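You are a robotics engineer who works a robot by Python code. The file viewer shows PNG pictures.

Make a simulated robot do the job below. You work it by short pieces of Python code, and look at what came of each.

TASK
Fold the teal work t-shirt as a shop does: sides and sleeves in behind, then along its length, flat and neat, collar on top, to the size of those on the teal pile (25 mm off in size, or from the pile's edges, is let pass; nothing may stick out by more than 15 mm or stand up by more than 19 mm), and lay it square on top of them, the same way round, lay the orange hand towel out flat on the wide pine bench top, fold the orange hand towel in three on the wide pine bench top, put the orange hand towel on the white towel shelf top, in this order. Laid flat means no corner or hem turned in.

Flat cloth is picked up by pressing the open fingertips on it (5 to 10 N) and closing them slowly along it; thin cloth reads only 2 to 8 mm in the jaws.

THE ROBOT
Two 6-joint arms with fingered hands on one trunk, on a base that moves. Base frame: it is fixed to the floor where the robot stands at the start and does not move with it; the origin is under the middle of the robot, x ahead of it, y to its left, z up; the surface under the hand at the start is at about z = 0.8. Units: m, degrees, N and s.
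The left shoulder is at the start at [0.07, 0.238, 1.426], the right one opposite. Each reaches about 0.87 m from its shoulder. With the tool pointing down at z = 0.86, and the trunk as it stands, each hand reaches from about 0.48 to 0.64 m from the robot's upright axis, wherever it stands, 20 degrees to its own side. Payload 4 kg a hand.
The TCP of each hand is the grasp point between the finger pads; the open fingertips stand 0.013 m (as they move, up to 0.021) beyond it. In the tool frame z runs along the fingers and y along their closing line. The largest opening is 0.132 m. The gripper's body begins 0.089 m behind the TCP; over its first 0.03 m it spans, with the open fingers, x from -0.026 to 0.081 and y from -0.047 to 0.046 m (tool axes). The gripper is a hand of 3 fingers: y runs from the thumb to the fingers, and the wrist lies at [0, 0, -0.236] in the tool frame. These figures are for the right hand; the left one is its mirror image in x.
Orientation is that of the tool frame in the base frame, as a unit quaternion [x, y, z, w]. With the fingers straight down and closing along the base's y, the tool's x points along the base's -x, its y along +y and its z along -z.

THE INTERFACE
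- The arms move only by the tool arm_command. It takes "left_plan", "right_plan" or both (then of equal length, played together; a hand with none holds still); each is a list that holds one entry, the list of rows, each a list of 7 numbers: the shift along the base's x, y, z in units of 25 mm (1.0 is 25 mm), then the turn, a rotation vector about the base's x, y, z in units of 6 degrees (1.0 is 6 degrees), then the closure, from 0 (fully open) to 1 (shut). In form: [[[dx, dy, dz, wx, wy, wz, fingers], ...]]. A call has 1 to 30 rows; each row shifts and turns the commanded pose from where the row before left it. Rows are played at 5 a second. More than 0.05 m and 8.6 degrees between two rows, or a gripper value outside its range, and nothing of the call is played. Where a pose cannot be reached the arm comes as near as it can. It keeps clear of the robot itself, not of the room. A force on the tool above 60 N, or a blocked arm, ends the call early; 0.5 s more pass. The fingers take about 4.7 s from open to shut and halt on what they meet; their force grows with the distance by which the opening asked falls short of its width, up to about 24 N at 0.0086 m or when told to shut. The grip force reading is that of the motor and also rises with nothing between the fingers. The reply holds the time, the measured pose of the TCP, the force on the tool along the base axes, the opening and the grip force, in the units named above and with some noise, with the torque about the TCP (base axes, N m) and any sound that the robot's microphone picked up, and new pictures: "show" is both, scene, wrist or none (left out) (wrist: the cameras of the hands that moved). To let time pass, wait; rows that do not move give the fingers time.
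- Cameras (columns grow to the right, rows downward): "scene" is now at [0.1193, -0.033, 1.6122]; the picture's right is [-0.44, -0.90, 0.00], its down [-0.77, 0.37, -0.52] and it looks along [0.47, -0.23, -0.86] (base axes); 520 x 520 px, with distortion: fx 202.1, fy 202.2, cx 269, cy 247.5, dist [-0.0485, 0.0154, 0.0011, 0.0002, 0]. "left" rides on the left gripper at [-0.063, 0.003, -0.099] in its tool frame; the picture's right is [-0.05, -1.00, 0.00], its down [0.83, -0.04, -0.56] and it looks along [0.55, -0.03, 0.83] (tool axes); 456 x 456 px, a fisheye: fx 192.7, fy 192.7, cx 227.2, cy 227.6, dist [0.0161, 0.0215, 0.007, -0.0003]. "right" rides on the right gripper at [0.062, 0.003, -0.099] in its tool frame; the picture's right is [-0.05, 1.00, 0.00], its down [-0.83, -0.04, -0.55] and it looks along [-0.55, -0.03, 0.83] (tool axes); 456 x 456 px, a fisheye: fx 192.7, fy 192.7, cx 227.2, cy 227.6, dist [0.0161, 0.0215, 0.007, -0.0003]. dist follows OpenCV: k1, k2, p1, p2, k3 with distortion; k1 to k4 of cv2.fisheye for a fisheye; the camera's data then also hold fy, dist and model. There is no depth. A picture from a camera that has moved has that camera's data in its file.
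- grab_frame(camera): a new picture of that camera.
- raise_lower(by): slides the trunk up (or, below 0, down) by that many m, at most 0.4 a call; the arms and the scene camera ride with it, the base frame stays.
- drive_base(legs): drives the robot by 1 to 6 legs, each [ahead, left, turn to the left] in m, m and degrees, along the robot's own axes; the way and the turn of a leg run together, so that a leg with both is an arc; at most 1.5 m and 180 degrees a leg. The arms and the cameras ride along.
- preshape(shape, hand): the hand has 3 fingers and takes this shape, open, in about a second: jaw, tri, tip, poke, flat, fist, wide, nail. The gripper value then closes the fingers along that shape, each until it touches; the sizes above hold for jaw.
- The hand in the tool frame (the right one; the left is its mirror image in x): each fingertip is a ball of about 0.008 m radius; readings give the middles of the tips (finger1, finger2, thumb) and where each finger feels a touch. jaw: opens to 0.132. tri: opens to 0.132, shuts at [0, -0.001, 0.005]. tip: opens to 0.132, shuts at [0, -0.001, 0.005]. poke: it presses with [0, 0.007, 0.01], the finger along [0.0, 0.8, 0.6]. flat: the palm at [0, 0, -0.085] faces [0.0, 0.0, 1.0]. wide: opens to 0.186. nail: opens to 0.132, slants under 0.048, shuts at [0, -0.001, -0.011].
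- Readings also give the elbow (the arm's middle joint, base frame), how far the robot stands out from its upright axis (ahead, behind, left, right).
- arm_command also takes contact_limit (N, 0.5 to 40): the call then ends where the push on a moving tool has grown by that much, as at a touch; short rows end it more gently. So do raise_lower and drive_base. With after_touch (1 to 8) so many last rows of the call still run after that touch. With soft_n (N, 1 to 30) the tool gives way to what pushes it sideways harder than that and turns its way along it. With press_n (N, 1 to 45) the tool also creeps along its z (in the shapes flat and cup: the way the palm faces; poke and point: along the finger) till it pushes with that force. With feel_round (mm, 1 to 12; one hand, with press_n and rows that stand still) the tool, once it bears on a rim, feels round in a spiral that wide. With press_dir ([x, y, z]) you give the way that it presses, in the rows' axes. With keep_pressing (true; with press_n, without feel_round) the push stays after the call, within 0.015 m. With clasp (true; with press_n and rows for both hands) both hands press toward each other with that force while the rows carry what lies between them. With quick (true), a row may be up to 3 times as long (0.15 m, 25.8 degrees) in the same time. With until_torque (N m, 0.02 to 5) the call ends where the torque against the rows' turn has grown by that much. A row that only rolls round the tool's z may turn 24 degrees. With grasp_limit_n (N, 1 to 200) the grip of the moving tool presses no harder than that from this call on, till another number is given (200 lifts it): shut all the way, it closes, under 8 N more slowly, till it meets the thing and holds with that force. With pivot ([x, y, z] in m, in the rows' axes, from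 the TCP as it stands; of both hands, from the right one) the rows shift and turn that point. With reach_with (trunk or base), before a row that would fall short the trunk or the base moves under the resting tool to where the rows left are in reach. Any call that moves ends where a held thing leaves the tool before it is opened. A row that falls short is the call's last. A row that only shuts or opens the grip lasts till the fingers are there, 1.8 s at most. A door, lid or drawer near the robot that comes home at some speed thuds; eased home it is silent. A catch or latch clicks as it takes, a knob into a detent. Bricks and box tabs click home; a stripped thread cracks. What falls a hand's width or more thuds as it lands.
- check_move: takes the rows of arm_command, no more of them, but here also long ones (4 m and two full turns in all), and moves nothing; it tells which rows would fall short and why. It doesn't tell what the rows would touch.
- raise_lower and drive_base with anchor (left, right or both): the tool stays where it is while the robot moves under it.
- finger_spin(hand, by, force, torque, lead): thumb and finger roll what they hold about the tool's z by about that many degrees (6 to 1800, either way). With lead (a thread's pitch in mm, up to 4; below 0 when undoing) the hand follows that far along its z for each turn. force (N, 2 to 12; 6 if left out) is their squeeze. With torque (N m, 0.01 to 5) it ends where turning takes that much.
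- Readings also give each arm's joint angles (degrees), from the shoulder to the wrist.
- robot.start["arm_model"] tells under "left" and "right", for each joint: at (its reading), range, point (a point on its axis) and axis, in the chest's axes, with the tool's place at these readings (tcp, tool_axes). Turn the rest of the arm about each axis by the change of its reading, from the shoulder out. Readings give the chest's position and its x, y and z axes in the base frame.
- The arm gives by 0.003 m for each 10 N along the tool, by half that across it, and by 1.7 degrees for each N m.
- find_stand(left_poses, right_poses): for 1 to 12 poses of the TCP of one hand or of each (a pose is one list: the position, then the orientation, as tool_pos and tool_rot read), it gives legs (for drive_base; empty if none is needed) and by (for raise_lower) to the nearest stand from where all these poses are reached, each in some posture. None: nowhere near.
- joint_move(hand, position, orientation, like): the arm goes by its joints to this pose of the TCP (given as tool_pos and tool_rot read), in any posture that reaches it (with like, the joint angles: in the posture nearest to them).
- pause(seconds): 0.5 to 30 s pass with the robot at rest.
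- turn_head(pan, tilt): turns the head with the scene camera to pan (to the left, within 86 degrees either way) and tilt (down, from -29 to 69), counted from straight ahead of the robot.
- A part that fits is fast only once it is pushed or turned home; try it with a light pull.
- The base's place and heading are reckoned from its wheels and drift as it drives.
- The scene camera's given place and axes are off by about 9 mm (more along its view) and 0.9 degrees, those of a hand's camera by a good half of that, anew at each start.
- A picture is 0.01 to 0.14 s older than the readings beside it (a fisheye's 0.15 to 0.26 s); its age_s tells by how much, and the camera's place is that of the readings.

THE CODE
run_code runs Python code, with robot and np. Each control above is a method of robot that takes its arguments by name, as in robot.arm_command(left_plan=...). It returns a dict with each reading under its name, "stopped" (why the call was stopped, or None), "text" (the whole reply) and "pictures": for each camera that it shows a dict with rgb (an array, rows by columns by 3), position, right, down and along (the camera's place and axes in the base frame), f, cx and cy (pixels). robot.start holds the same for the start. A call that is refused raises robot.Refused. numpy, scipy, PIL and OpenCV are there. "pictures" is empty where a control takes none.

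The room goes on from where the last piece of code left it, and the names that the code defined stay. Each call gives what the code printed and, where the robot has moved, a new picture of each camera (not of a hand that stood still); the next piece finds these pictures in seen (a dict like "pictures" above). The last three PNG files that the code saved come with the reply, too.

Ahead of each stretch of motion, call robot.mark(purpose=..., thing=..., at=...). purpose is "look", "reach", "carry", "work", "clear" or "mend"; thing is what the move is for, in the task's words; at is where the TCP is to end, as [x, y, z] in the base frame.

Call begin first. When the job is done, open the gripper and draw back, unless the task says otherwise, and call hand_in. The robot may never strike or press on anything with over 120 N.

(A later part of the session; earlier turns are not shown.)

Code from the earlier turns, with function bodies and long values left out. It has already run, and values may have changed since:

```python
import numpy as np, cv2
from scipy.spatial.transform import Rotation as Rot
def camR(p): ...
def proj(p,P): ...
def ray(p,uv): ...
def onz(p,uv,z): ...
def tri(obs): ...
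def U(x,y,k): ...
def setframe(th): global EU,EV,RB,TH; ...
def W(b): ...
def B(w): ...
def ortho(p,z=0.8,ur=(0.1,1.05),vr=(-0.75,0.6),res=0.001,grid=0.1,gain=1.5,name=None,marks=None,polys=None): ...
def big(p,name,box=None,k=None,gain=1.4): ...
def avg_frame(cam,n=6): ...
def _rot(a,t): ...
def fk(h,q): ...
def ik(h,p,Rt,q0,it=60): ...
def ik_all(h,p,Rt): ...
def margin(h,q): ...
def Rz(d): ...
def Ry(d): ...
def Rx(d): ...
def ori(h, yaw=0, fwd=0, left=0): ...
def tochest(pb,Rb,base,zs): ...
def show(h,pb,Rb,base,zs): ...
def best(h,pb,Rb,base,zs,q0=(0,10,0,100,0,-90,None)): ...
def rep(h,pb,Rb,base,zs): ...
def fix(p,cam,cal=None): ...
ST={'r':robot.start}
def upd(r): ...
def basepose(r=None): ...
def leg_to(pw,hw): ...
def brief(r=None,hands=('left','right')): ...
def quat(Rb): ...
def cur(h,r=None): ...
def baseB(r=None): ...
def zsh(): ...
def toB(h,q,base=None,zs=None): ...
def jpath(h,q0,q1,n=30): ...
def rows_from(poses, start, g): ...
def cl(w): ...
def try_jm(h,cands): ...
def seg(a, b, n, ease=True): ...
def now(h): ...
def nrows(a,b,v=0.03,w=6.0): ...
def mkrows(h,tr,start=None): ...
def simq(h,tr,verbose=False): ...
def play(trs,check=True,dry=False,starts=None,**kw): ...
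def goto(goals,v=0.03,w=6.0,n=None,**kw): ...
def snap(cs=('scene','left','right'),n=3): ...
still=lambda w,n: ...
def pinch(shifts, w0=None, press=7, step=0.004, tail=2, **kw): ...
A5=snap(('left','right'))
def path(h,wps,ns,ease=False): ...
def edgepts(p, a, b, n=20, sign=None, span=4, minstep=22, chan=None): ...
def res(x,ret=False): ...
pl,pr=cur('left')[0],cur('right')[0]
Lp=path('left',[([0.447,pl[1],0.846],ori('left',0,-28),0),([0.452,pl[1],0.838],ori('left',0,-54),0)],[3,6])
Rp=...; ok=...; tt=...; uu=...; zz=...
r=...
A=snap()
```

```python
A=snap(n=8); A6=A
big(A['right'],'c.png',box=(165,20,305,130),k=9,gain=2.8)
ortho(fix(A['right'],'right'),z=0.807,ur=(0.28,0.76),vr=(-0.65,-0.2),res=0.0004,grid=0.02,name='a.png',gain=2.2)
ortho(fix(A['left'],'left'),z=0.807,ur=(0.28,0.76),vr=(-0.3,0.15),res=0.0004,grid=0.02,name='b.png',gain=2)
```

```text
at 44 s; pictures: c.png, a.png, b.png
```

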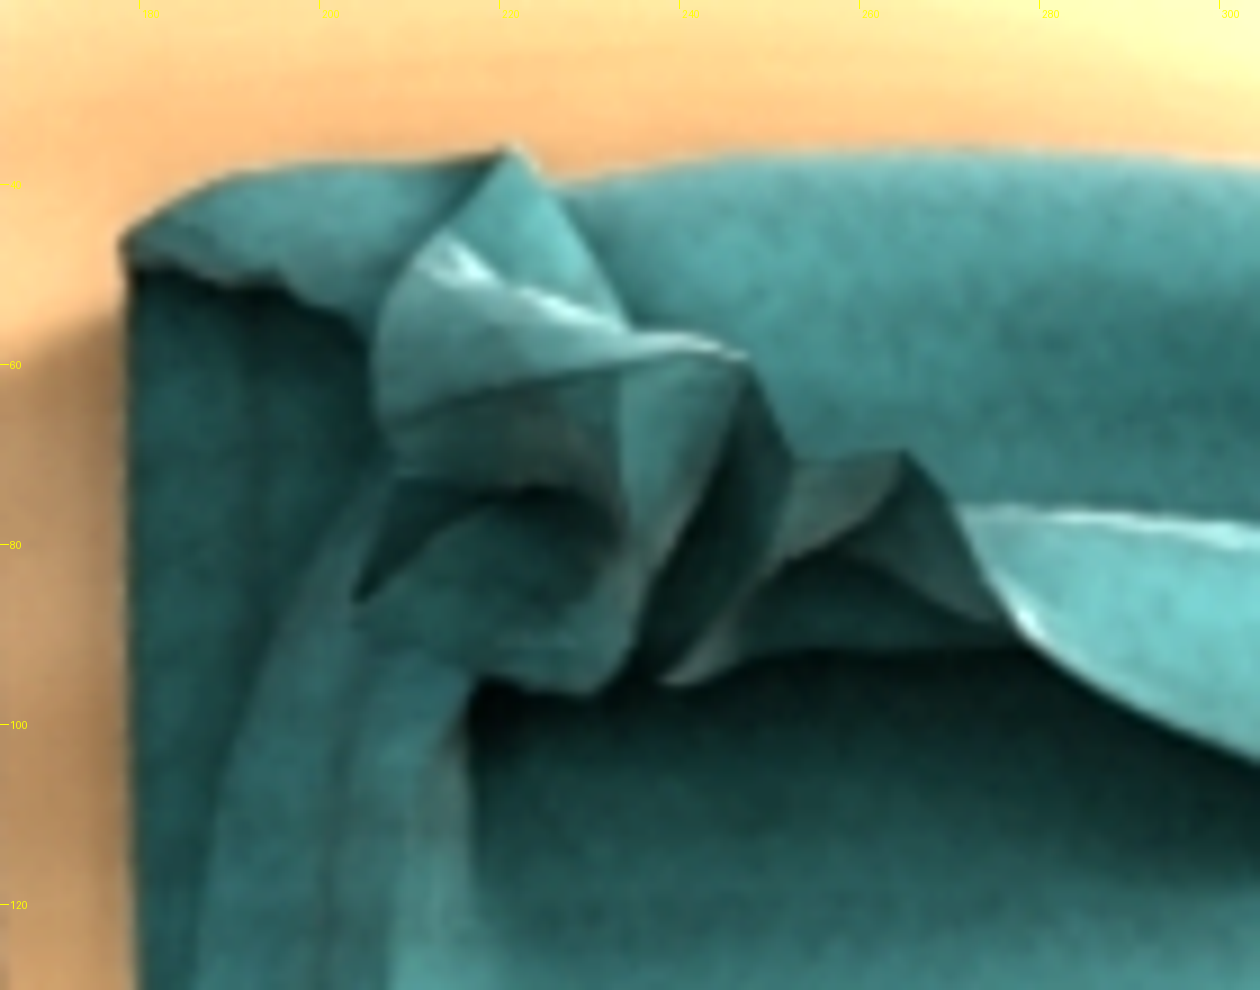

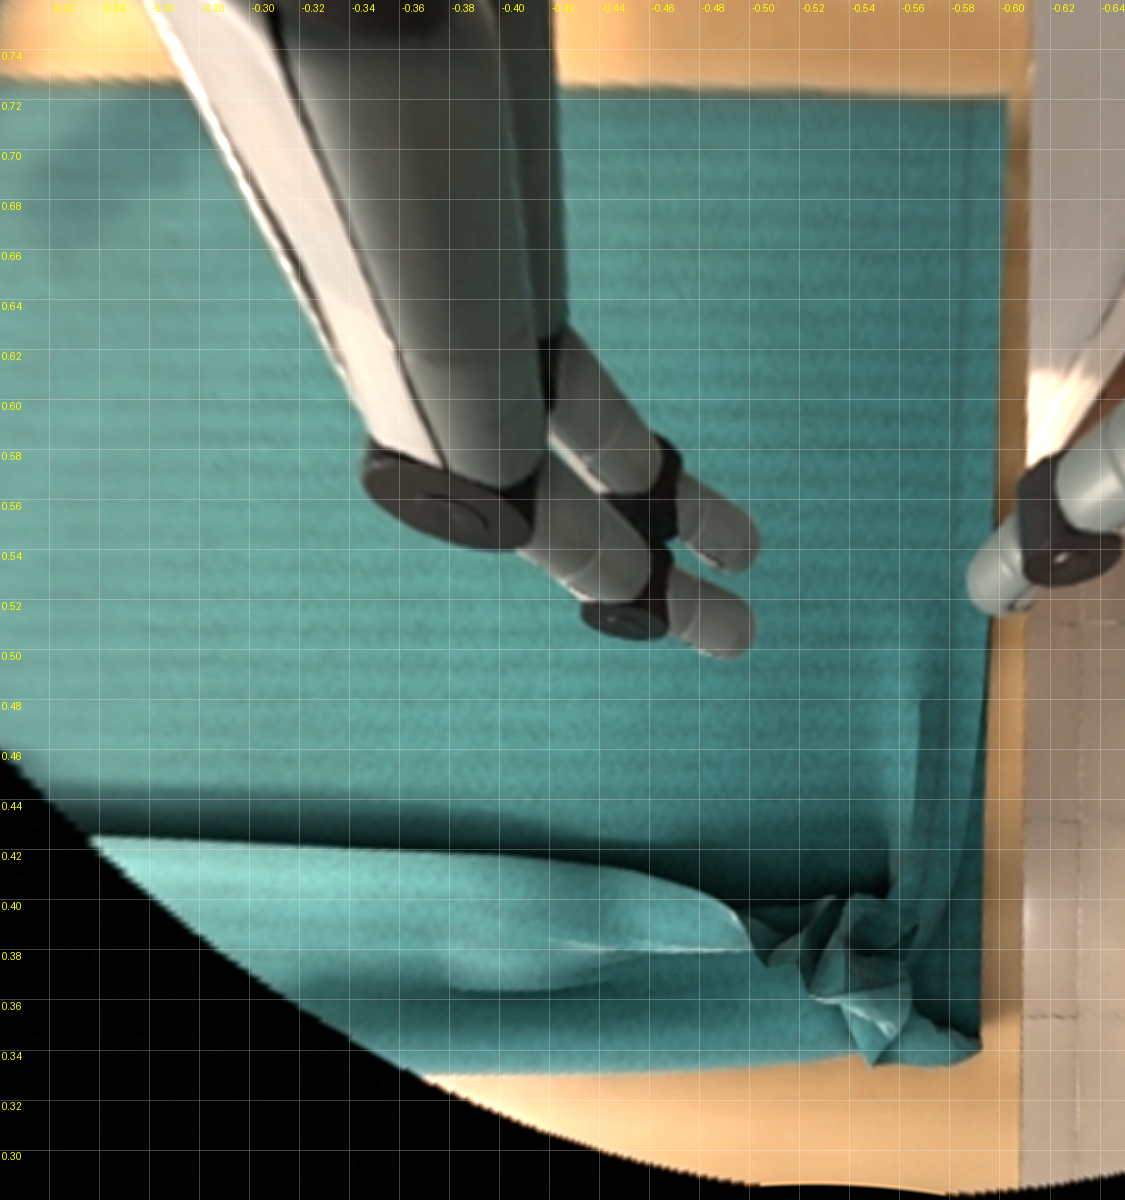

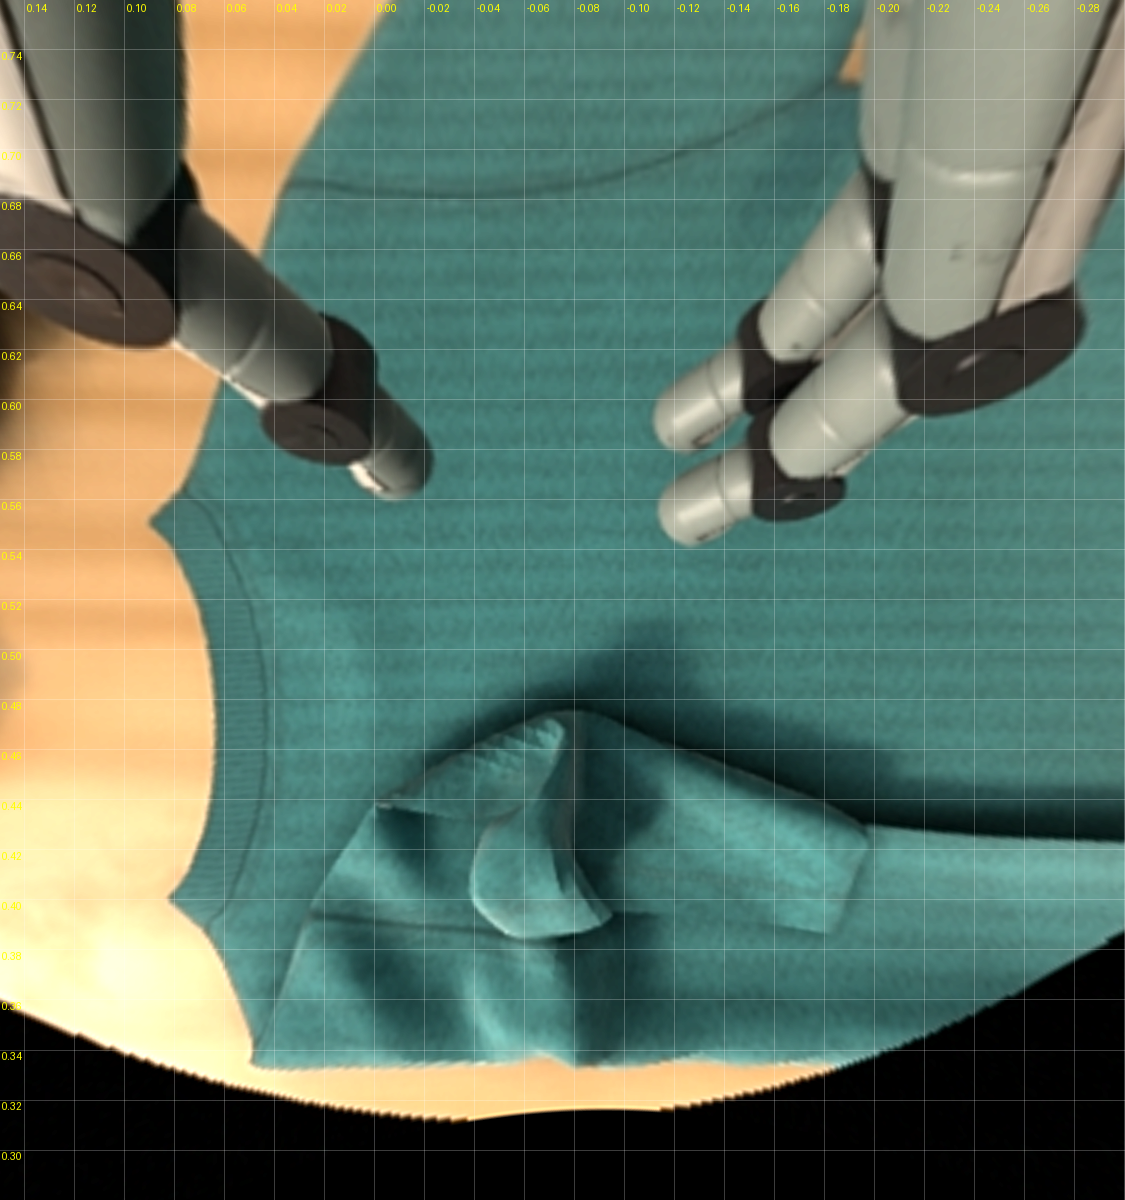

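```python
robot.mark(purpose='mend',thing='teal work t-shirt',at=W([0.39,-0.08,0.84]).tolist())
r=goto({'left':([0.41,-0.075,0.895],ori('left',90,10),0.034),'right':([0.375,-0.55,0.885],ori('right',-90,10),0.034)},w=7.5)
if r:
    brief(); A7=snap(n=6)
    big(A7['left'],'b.png',box=(110,80,340,310),k=5,gain=2.2); big(A7['right'],'c.png',box=(130,90,330,290),k=6,gain=2.6)
```

```text
left rows 13 ik err 0.0002 margin 9 end q [-39.  -6.   0. 123.  -4. -74.  -4.]
right rows 13 ik err 0.0 margin 11 end q [-45.   6.   0. 124.   4. -69.   4.]
Traceback (most recent call last):
  File "code27", line 3, in <module>
    r=goto({'left':([0.41,-0.075,0.895],ori('left',90,10),0.034),'right':([0.375,-0.55,0.885],ori('right',-90,10),0.034)},w=7.5)
Refused: row 6 steps farther than a row can; nothing moved
at 44 s; pictures: scene
```

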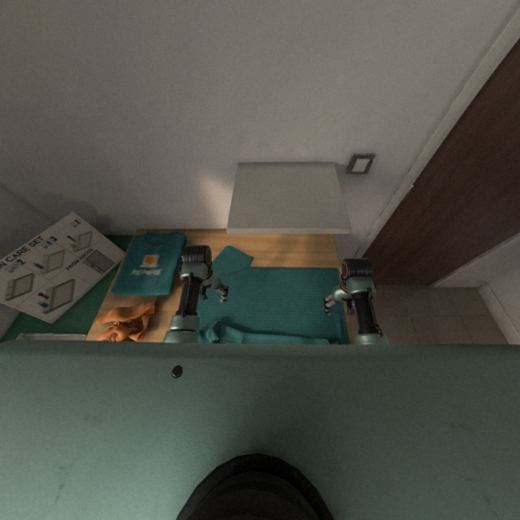

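```python
r=goto({'left':([0.41,-0.075,0.895],ori('left',90,5),0.034),'right':([0.375,-0.55,0.885],ori('right',-90,5),0.034)},w=6.7)
if r:
    brief(); A7=snap(n=6)
    big(A7['left'],'b.png',box=(110,80,340,310),k=5,gain=2.2); big(A7['right'],'c.png',box=(130,90,330,290),k=6,gain=2.6)
```

```text
left rows 14 ik err 0.0001 margin 9 end q [-35.  -6.   0. 122.  -5. -82.  -4.]
right rows 14 ik err 0.0002 margin 11 end q [-41.   6.   0. 123.   5. -76.   4.]
t 47.7 stopped None base [0.0405, -0.3354, -22.3] chest z 1.4558
  left B [ 0.4099 -0.0748  0.8949] F [-0.2 -0.3 -0.2] w 0.0342 gf 0.1 q [-35.1, -5.2, 0.0, 122.1, -4.2, -81.8, -2.9]
  right B [ 0.3748 -0.5487  0.8849] F [-0.1 -0.5  0.2] w 0.0342 gf 0.1 q [-41.6, 4.6, 0.0, 123.1, 3.2, -76.2, 2.7]
at 48 s; pictures: scene, right, left, b.png, c.png
```

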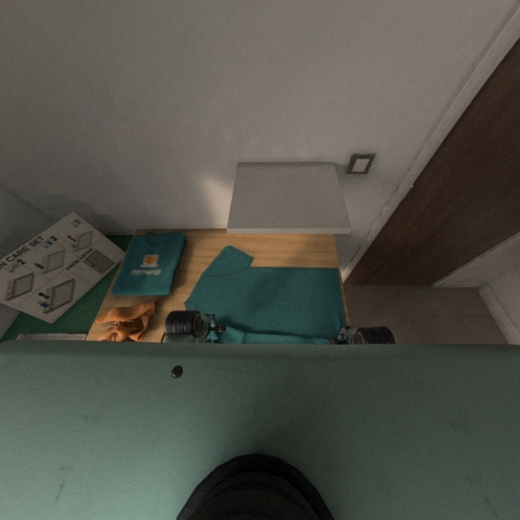

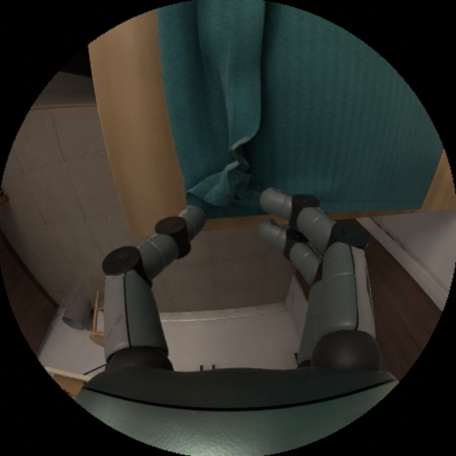

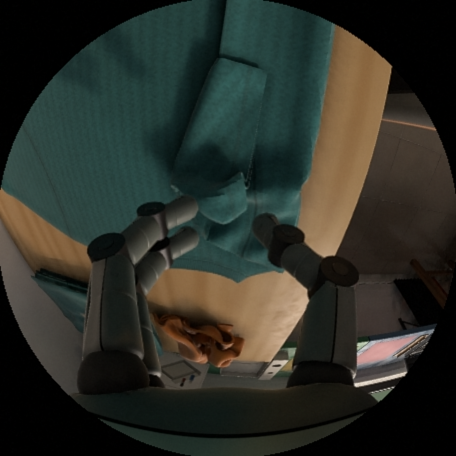

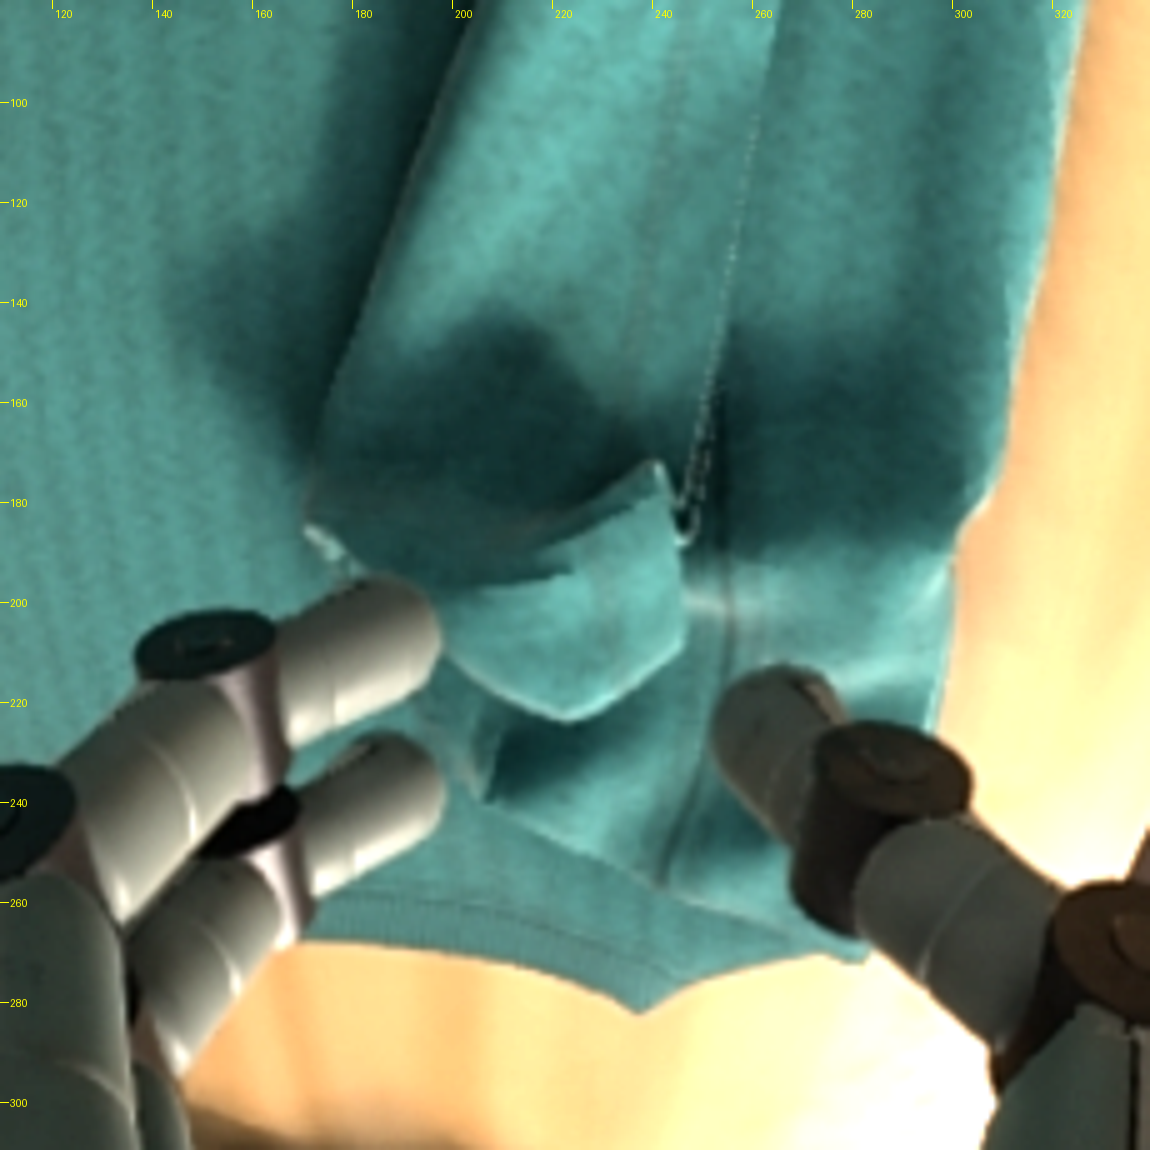

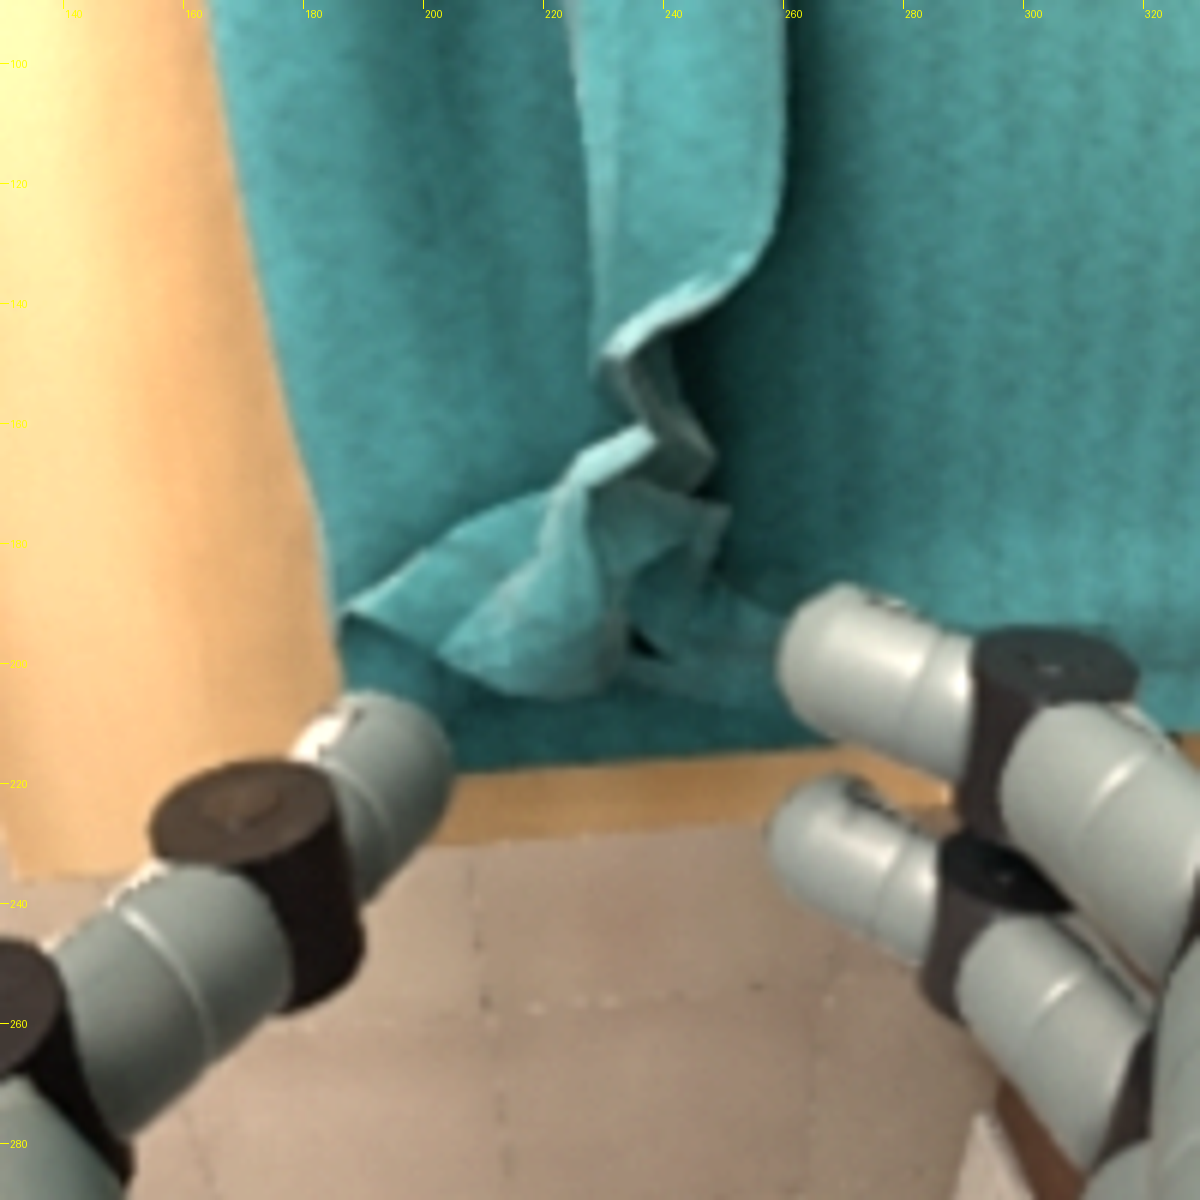

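```python
def T(c,A,a,Bv,b):
    X,e=tri([(fix(A[c],c),a),(fix(Bv[c],c),b)]); return B(X),round(e[0]*1000,1)
for n,a,b in[('tip',(206,57.5),(240.7,171.5)),('round',(260,70),(223,223.5)),('r2',(246,52),(246,208)),('apex',(224,128),(171,185)),('cuffc',(125,59.5),(266,69)),('pit',(113,96),(220,57)),('top',(293,104),(206,239)),('collar',(359.5,88.5),(237.5,282)),('shoulder',(335.5,31),(283,272))]:
    print(n,*T('left',A6,a,A7,b))
for n,a,b in[('corner',(213,47),(202.5,198.5)),('peak',(221,35.5),(186,191)),('p2',(247,59),(226,166)),('p3',(265,69.5),(229.5,149)),('p4',(238,95.5),(249,166)),('p5',(231,96),(251,174)),('p6',(203.5,86),(241,199)),('hemedge',(205.5,66),(222,206))]:
    print(n,*T('right',A6,a,A7,b))
# finger joints in the tool frame when shut
p=fix(A5['right'],'right'); 
Rt=Rot.from_quat([0.192,0.981,-0.002,0.004]).as_matrix(); pt=W([0.3617,-0.5298,0.813])
setframe(np.radians(-22.2)); pt=W([0.3617,-0.5298,0.813]); setframe(np.radians(-22.5))
for n,uv,xx in(('tip',(243,203),0.012),('dip',(279,201),0.021),('pip',(328,232),0.022),('t dip',(193,227),0.011),('t pip',(138,256),0.012)):
    o=Rt.T@(p['position']-pt); d=Rt.T@ray(p,uv)[0]; print(n,o+d*(xx-o[0])/d[0])
```

```text
tip [ 0.4039 -0.09    0.8299] 2.2
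round [ 0.4173 -0.0411  0.8381] 2.9
r2 [ 0.396  -0.0539  0.8291] 1.8
apex [ 0.4721 -0.0705  0.8212] 2.7
cuffc [ 0.3875 -0.1811  0.8107] 1.3
pit [ 0.4281 -0.1913  0.8112] 3.2
top [ 0.4387 -0.0015  0.8132] 2.8
collar [0.3941 0.0927 0.7956] 1.3
shoulder [0.3337 0.0503 0.8084] 1.5
corner [ 0.3568 -0.5576  0.8287] 2.8
peak [ 0.3425 -0.5502  0.8253] 2.8
p2 [ 0.3776 -0.5279  0.8396] 0.9
p3 [ 0.3828 -0.5138  0.8329] 3.2
p4 [ 0.4019 -0.5362  0.8111] 2.1
p5 [ 0.4032 -0.543   0.8146] 2.2
p6 [ 0.3925 -0.5677  0.8173] 1.7
hemedge [ 0.3746 -0.5659  0.8281] 4.2
tip [ 0.012   0.0083 -0.0054]
dip [ 0.021   0.0244 -0.022 ]
pip [ 0.022   0.0372 -0.0497]
t dip [ 0.011  -0.017  -0.0268]
t pip [ 0.012  -0.0371 -0.0486]
at 48 s; pictures: none, as the robot has not moved
```

```python
def tcp_for(R,w,thumb=None,fing=None):
    if thumb is not None: return np.array(thumb)-R@np.array([0,-(w/2+0.0088),0.0038])
    return np.array(fing)-R@np.array([0,(w/2+0.008),0.005])
RL=ori('left',90,45); RR=Rz(22)@ori('right',-90,45); w=0.03
gl=tcp_for(RL,w,thumb=[0.380,-0.066,0.826]); gr=tcp_for(RR,w,thumb=[0.338,-0.569,0.826])
print(gl,gr)
robot.mark(purpose='mend',thing='teal work t-shirt',at=W(gl).tolist())
r=play({'left':path('left',[(gl+[-0.004,0,0.025],RL,w),(gl,RL,w)],[7,3]),'right':path('right',[(gr+[-0.004,0,0.025],RR,w),(gr,RR,w)],[7,3])})
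if r:
    brief(); A8=snap(('left','right'),n=6)
    big(A8['left'],'b.png',box=(130,110,330,310),k=5.5,gain=2.2); big(A8['right'],'c.png',box=(130,110,330,310),k=5.5,gain=2.6)
```

```text
[ 0.3941 -0.066   0.8455] [ 0.3511 -0.5637  0.8455]
left rows 10 ik err 0.0002 margin 11 end q [-52.  -2.   0. 103.   3.  -6.  -6.]
right rows 10 ik err 0.0002 margin 6 end q [ -56.   19.    0.  100.  106.  -12. -103.]
t 50.5 stopped None base [0.0405, -0.3354, -22.3] chest z 1.4558
  left B [ 0.3946 -0.066   0.8451] F [-2.4 -0.5  0.1] w 0.0301 gf 0.1 q [-51.8, -1.2, 0.0, 102.6, 2.5, -5.7, -3.6]
  right B [ 0.3512 -0.5646  0.8452] F [ 0.6 -1.1  0.4] w 0.0307 gf 0.0 q [-56.0, 18.1, 0.0, 100.1, 103.7, -12.1, -101.4]
at 51 s; pictures: scene, right, left, b.png, c.png
```

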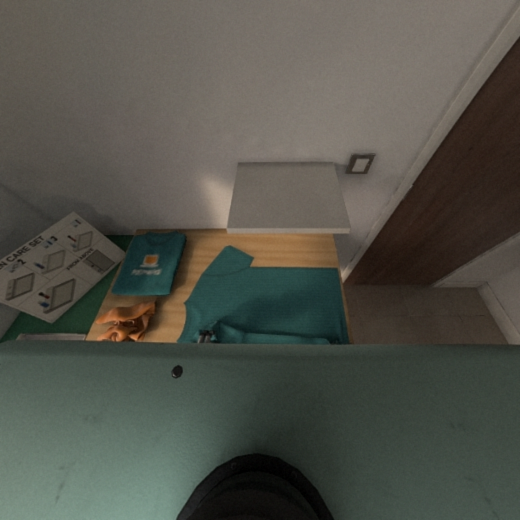

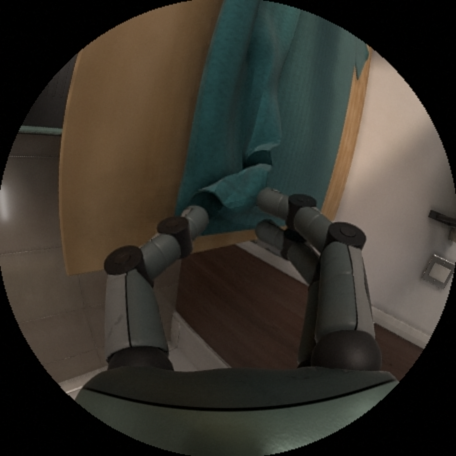

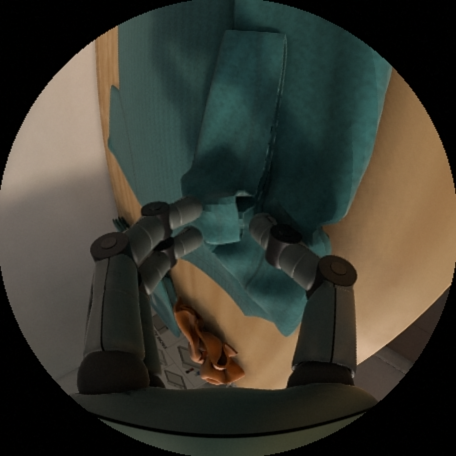

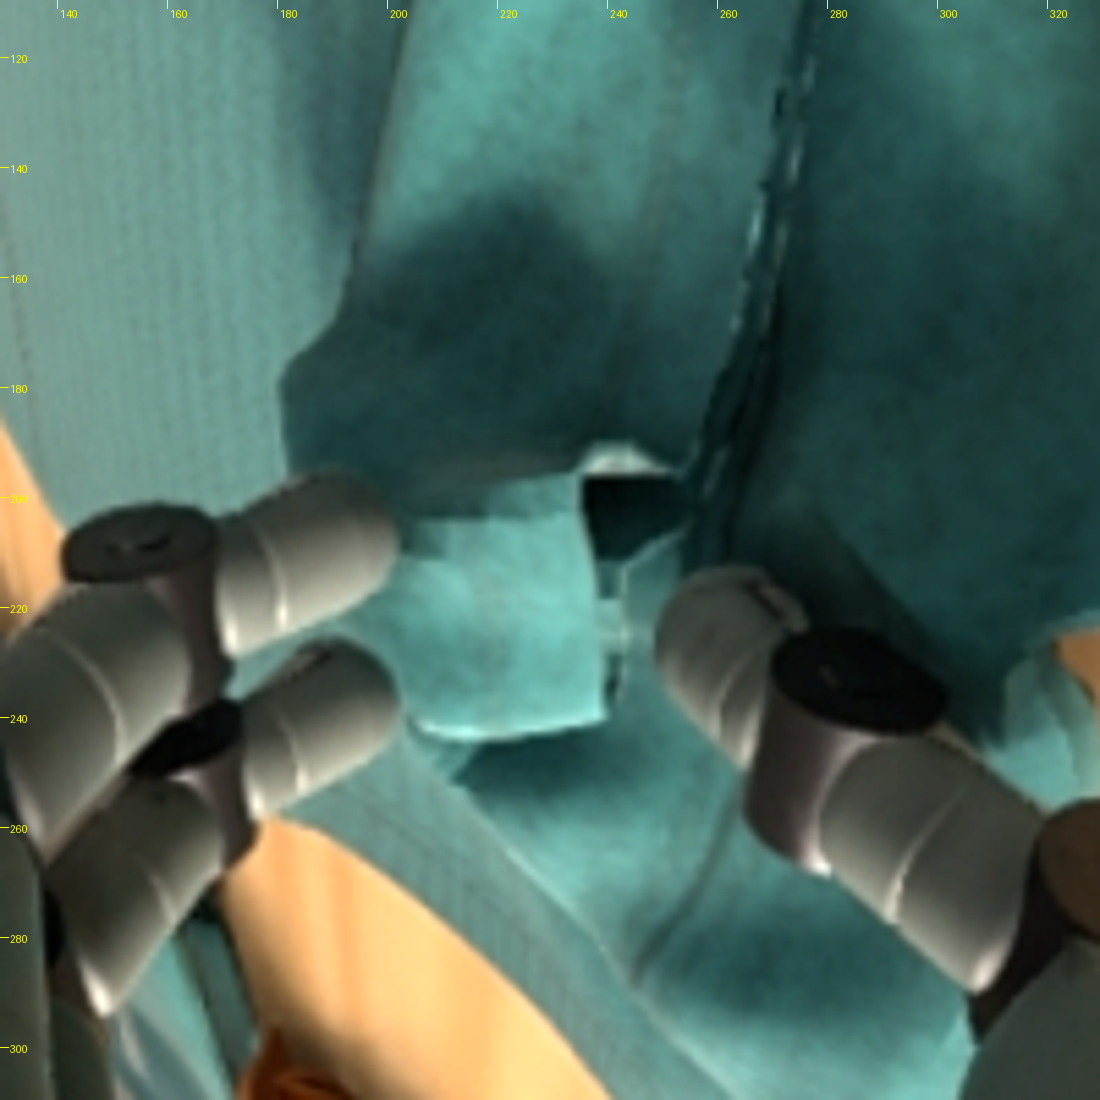

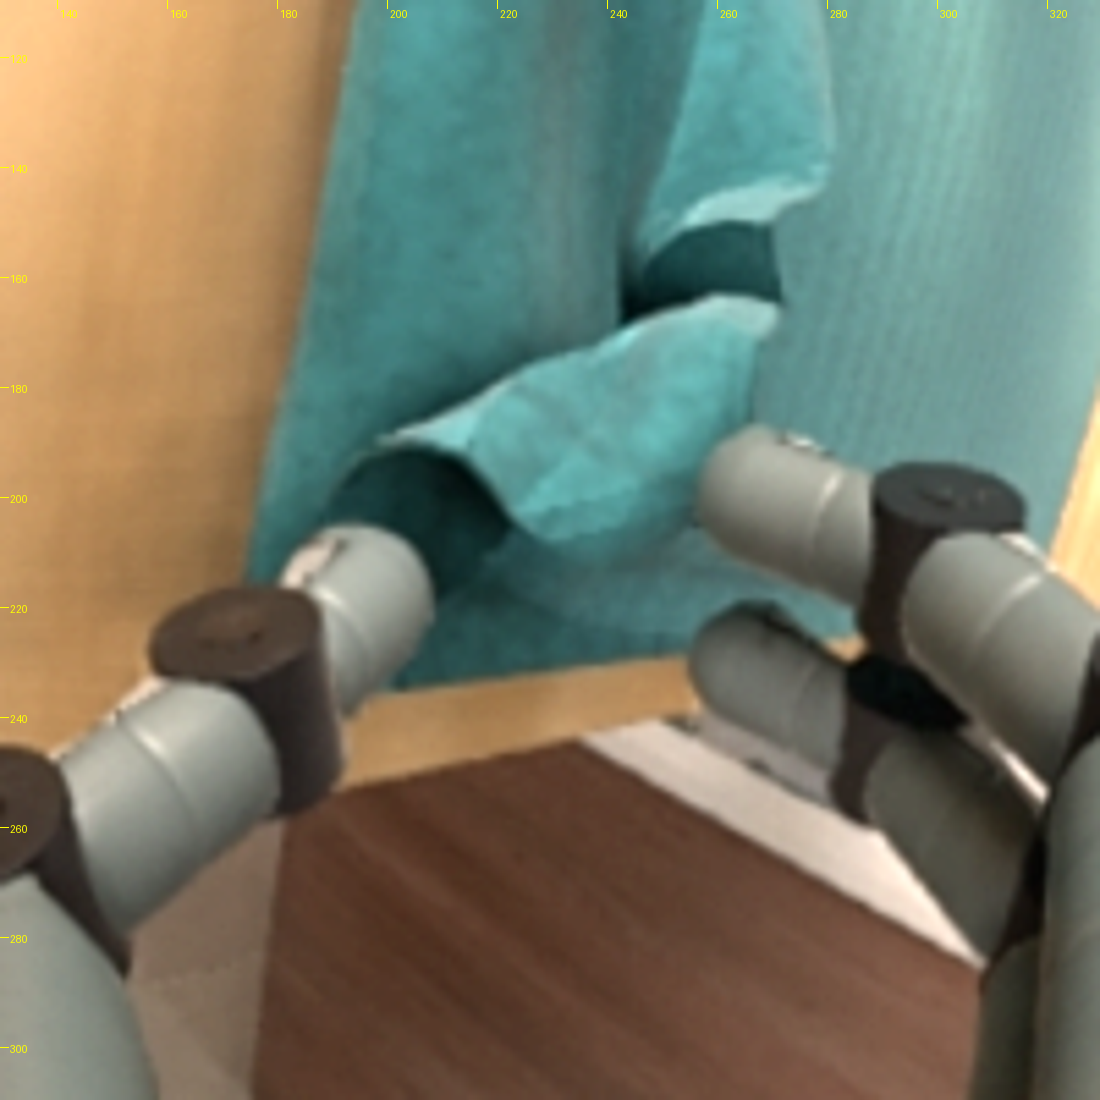

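```python
for n,a,b in[('tip',(240.7,171.5),(235.5,196)),('r2',(246,208),(239.5,240)),('round',(223,223.5),(204,240))]: print(n,*T('left',A7,a,A8,b))
for n,a,b in[('corner',(202.5,198.5),(222,205)),('peak',(186,191),(198,190)),('p2',(226,166),(271,168))]: print(n,*T('right',A7,a,A8,b))
def tips(h,r=None):
    r=r or ST['r']; p,R=cur(h,r); return np.array(r[h+'_fingertips'])@R.T+p
print(tips('left'),tips('right'))
```

```text
tip [ 0.4011 -0.0833  0.8299] 4.9
r2 [ 0.3938 -0.0504  0.8305] 2.6
round [ 0.415  -0.0427  0.8452] 0.2
corner [ 0.3554 -0.5598  0.8317] 0.9
peak [ 0.3403 -0.5535  0.8228] 0.2
p2 [ 0.3767 -0.5273  0.8486] 1.1
[[ 0.4136 -0.0784  0.8571]
 [ 0.4143 -0.0541  0.8577]
 [ 0.3808 -0.0659  0.8247]] [[ 0.3658 -0.5456  0.8581]
 [ 0.3746 -0.5679  0.8577]
 [ 0.3379 -0.5699  0.8253]]
at 51 s; pictures: none, as the robot has not moved
```

```python
def thumbpath(h,R,pts_ws,ns):
    return path(h,[(tcp_for(R,max(w,0.004),thumb=p),R,w) for p,w in pts_ws],ns)
tL=[0.405,-0.064,0.822]; tR=[0.364,-0.559,0.823]
r=play({'left':thumbpath('left',RL,[([0.388,-0.065,0.822],0.03),(tL,0.03),(tL,0.01),(tL,0),(tL,0)],[1,3,4,1,1]),
        'right':thumbpath('right',RR,[([0.346,-0.567,0.823],0.03),(tR,0.03),(tR,0.01),(tR,0),(tR,0)],[1,3,4,1,1])})
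brief(); A9=snap(('left','right'),n=4)
big(A9['left'],'b.png',box=(130,110,330,310),k=5.5,gain=2.2); big(A9['right'],'c.png',box=(130,110,330,310),k=5.5,gain=2.6)
```

```text
left rows 10 ik err 0.0002 margin 16 end q [-48.  -2.   0.  99.   2.  -6.  -3.]
right rows 10 ik err 0.0001 margin 11 end q [-52.  17.   0.  97.  97. -13. -96.]
t 53.3 stopped None base [0.0405, -0.3354, -22.3] chest z 1.4558
  left B [ 0.4095 -0.0642  0.8326] F [-2.4 -0.4 -0.2] w 0.0077 gf 23.8 q [-48.3, -0.8, 0.0, 99.8, 1.1, -6.8, -1.8]
  right B [ 0.3682 -0.5569  0.8326] F [ 0.7 -0.8  0.4] w 0.0 gf 0.0 q [-52.1, 16.0, 0.0, 97.6, 95.4, -13.7, -95.1]
at 54 s; pictures: scene, right, left, b.png, c.png
```

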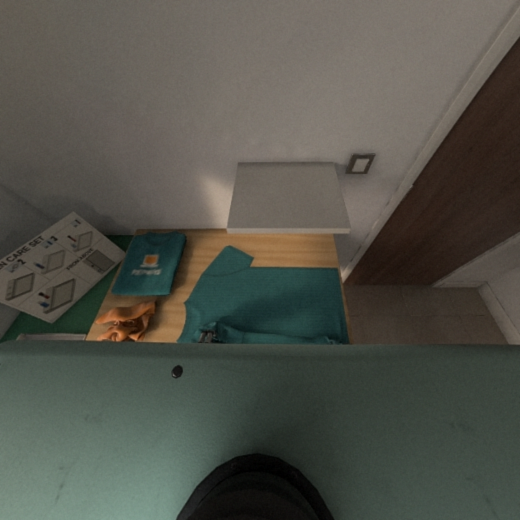

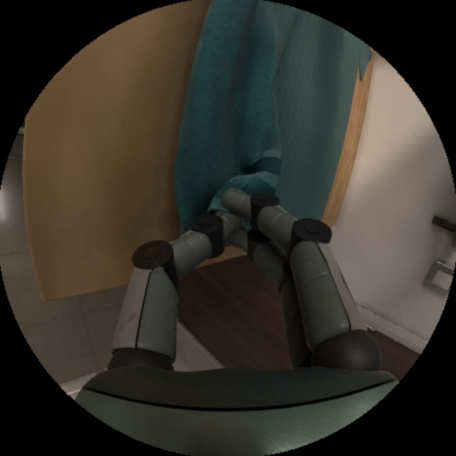

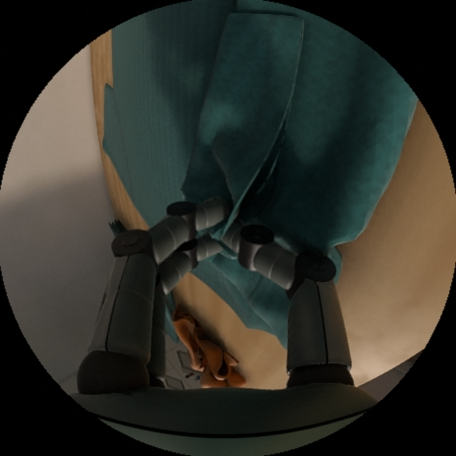

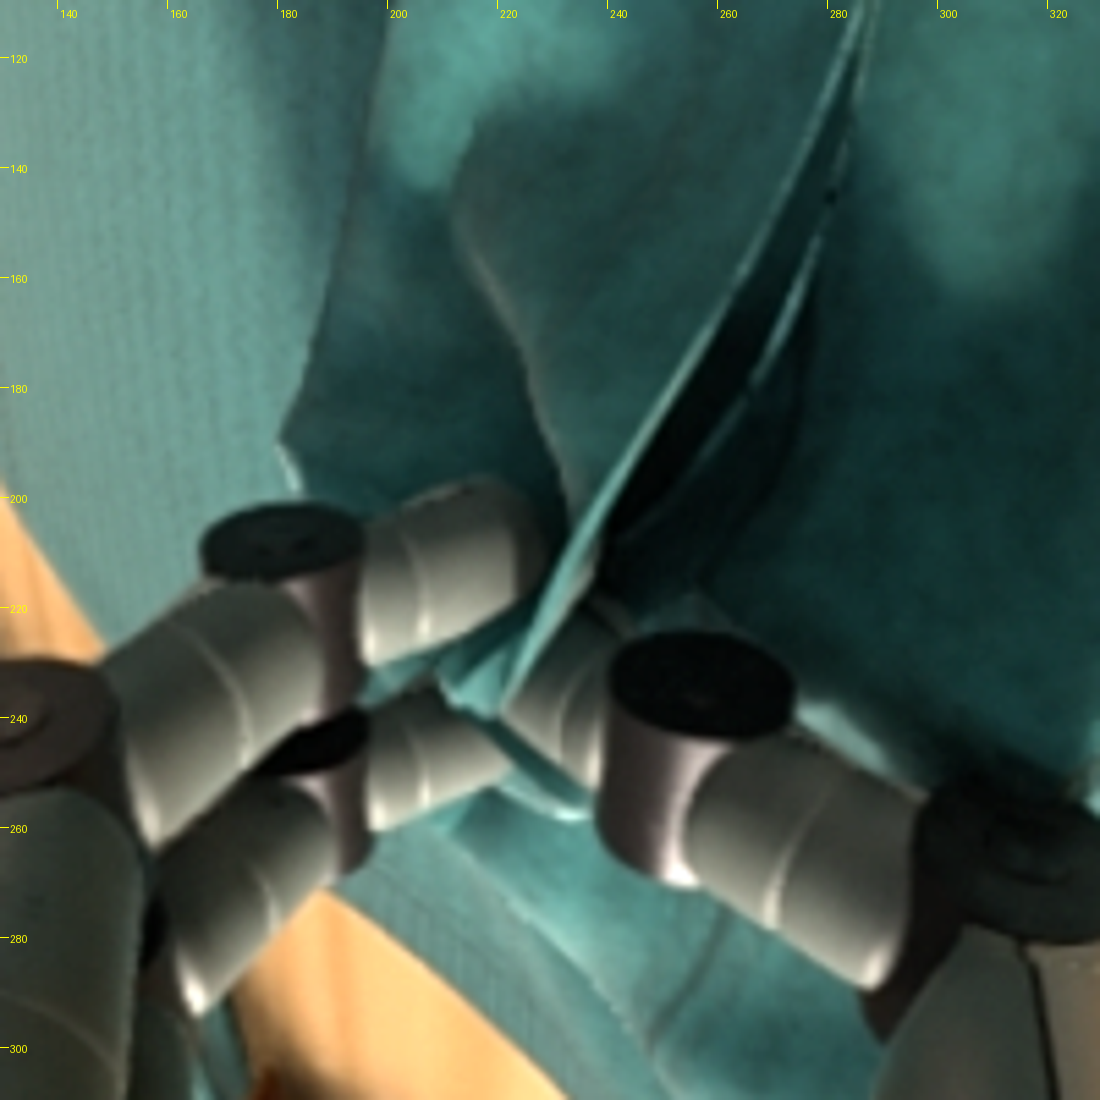

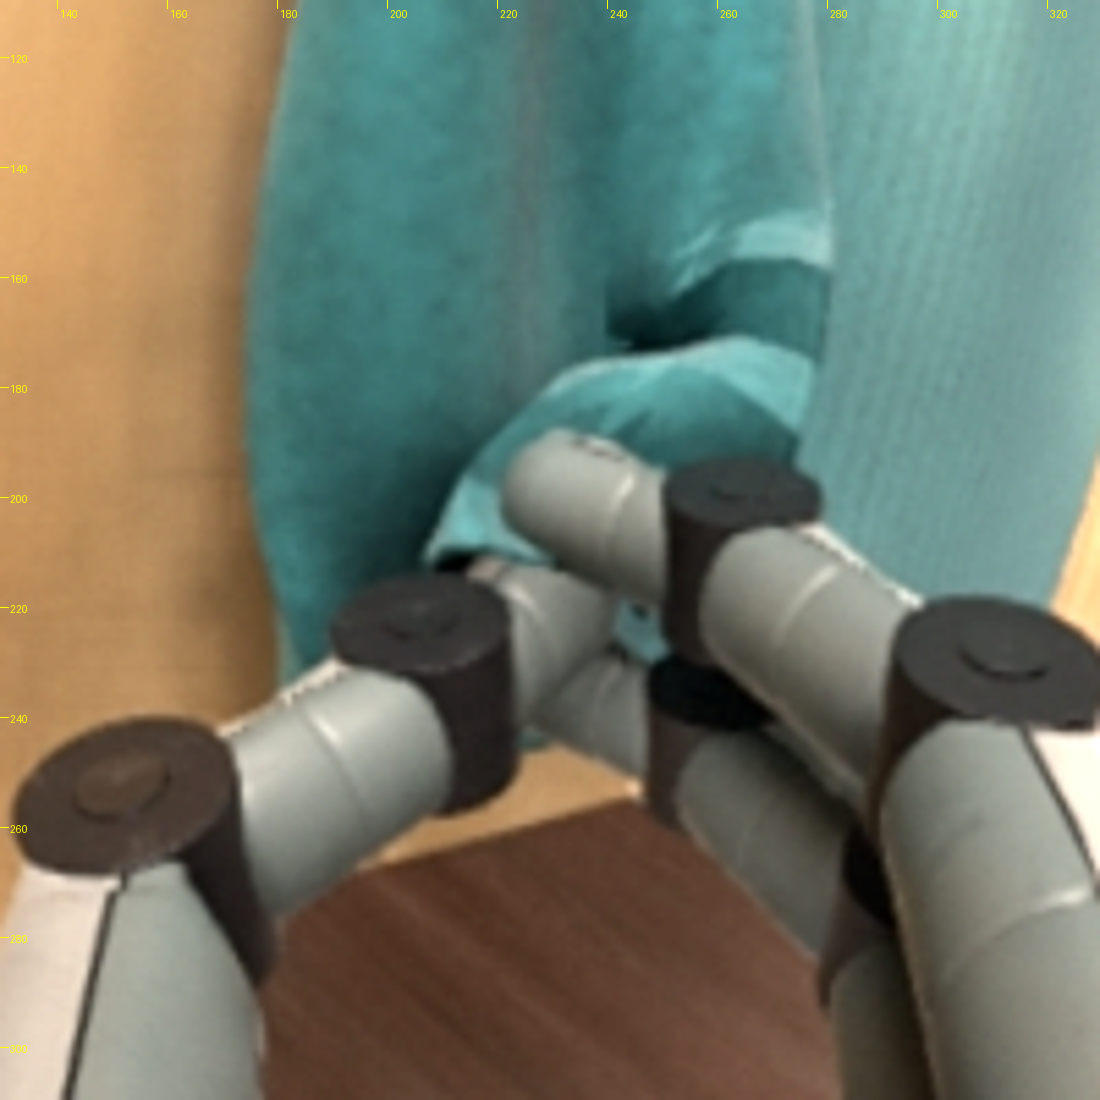

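```python
robot.mark(purpose='mend',thing='teal work t-shirt',at=W([0.53,-0.058,0.835]).tolist())
pr=cur('right')[0]
L=path('left',[([0.428,-0.062,0.862],ori('left',90,25),0),([0.47,-0.058,0.876],ori('left',90,0),0),([0.51,-0.056,0.862],ori('left',90,-20),0),([0.532,-0.056,0.838],ori('left',90,-35),0)],[4,4,3,3])
Rp=path('right',[(pr+[-0.004,-0.004,0.012],RR,0.022),([0.375,-0.56,0.875],ori('right',-90,10),0.034),([0.38,-0.56,0.875],ori('right',-90,0),0.034)],[4,7,3])
r=play({'left':L,'right':Rp})
if r:
    brief(); A10=snap(('left','right'),n=6)
    big(A10['left'],'b.png',gain=2.2,k=2.5); big(A10['right'],'c.png',box=(130,110,330,310),k=5.5,gain=2.6)
```

```text
left rows 14 ik err 0.0001 margin 8 end q [  22.   -0.    0.   47.   -0. -104.   -0.]
right rows 14 ik err 0.0002 margin 11 end q [-36.   9.   0. 119.   7. -82.   4.]
t 58.0 stopped None base [0.0405, -0.3354, -22.3] chest z 1.4558
  left B [ 0.5336 -0.0554  0.8376] F [ 1.  -0.   0.5] w 0.0045 gf 24.2 q [22.0, 0.4, 0.0, 47.6, 0.1, -104.5, -0.3]
  right B [ 0.3804 -0.5595  0.8751] F [ 0.2 -0.3  0. ] w 0.0342 gf 0.1 q [-36.7, 7.2, 0.0, 119.3, 5.7, -82.0, 3.3]
at 59 s; pictures: scene, right, left, b.png, c.png
```

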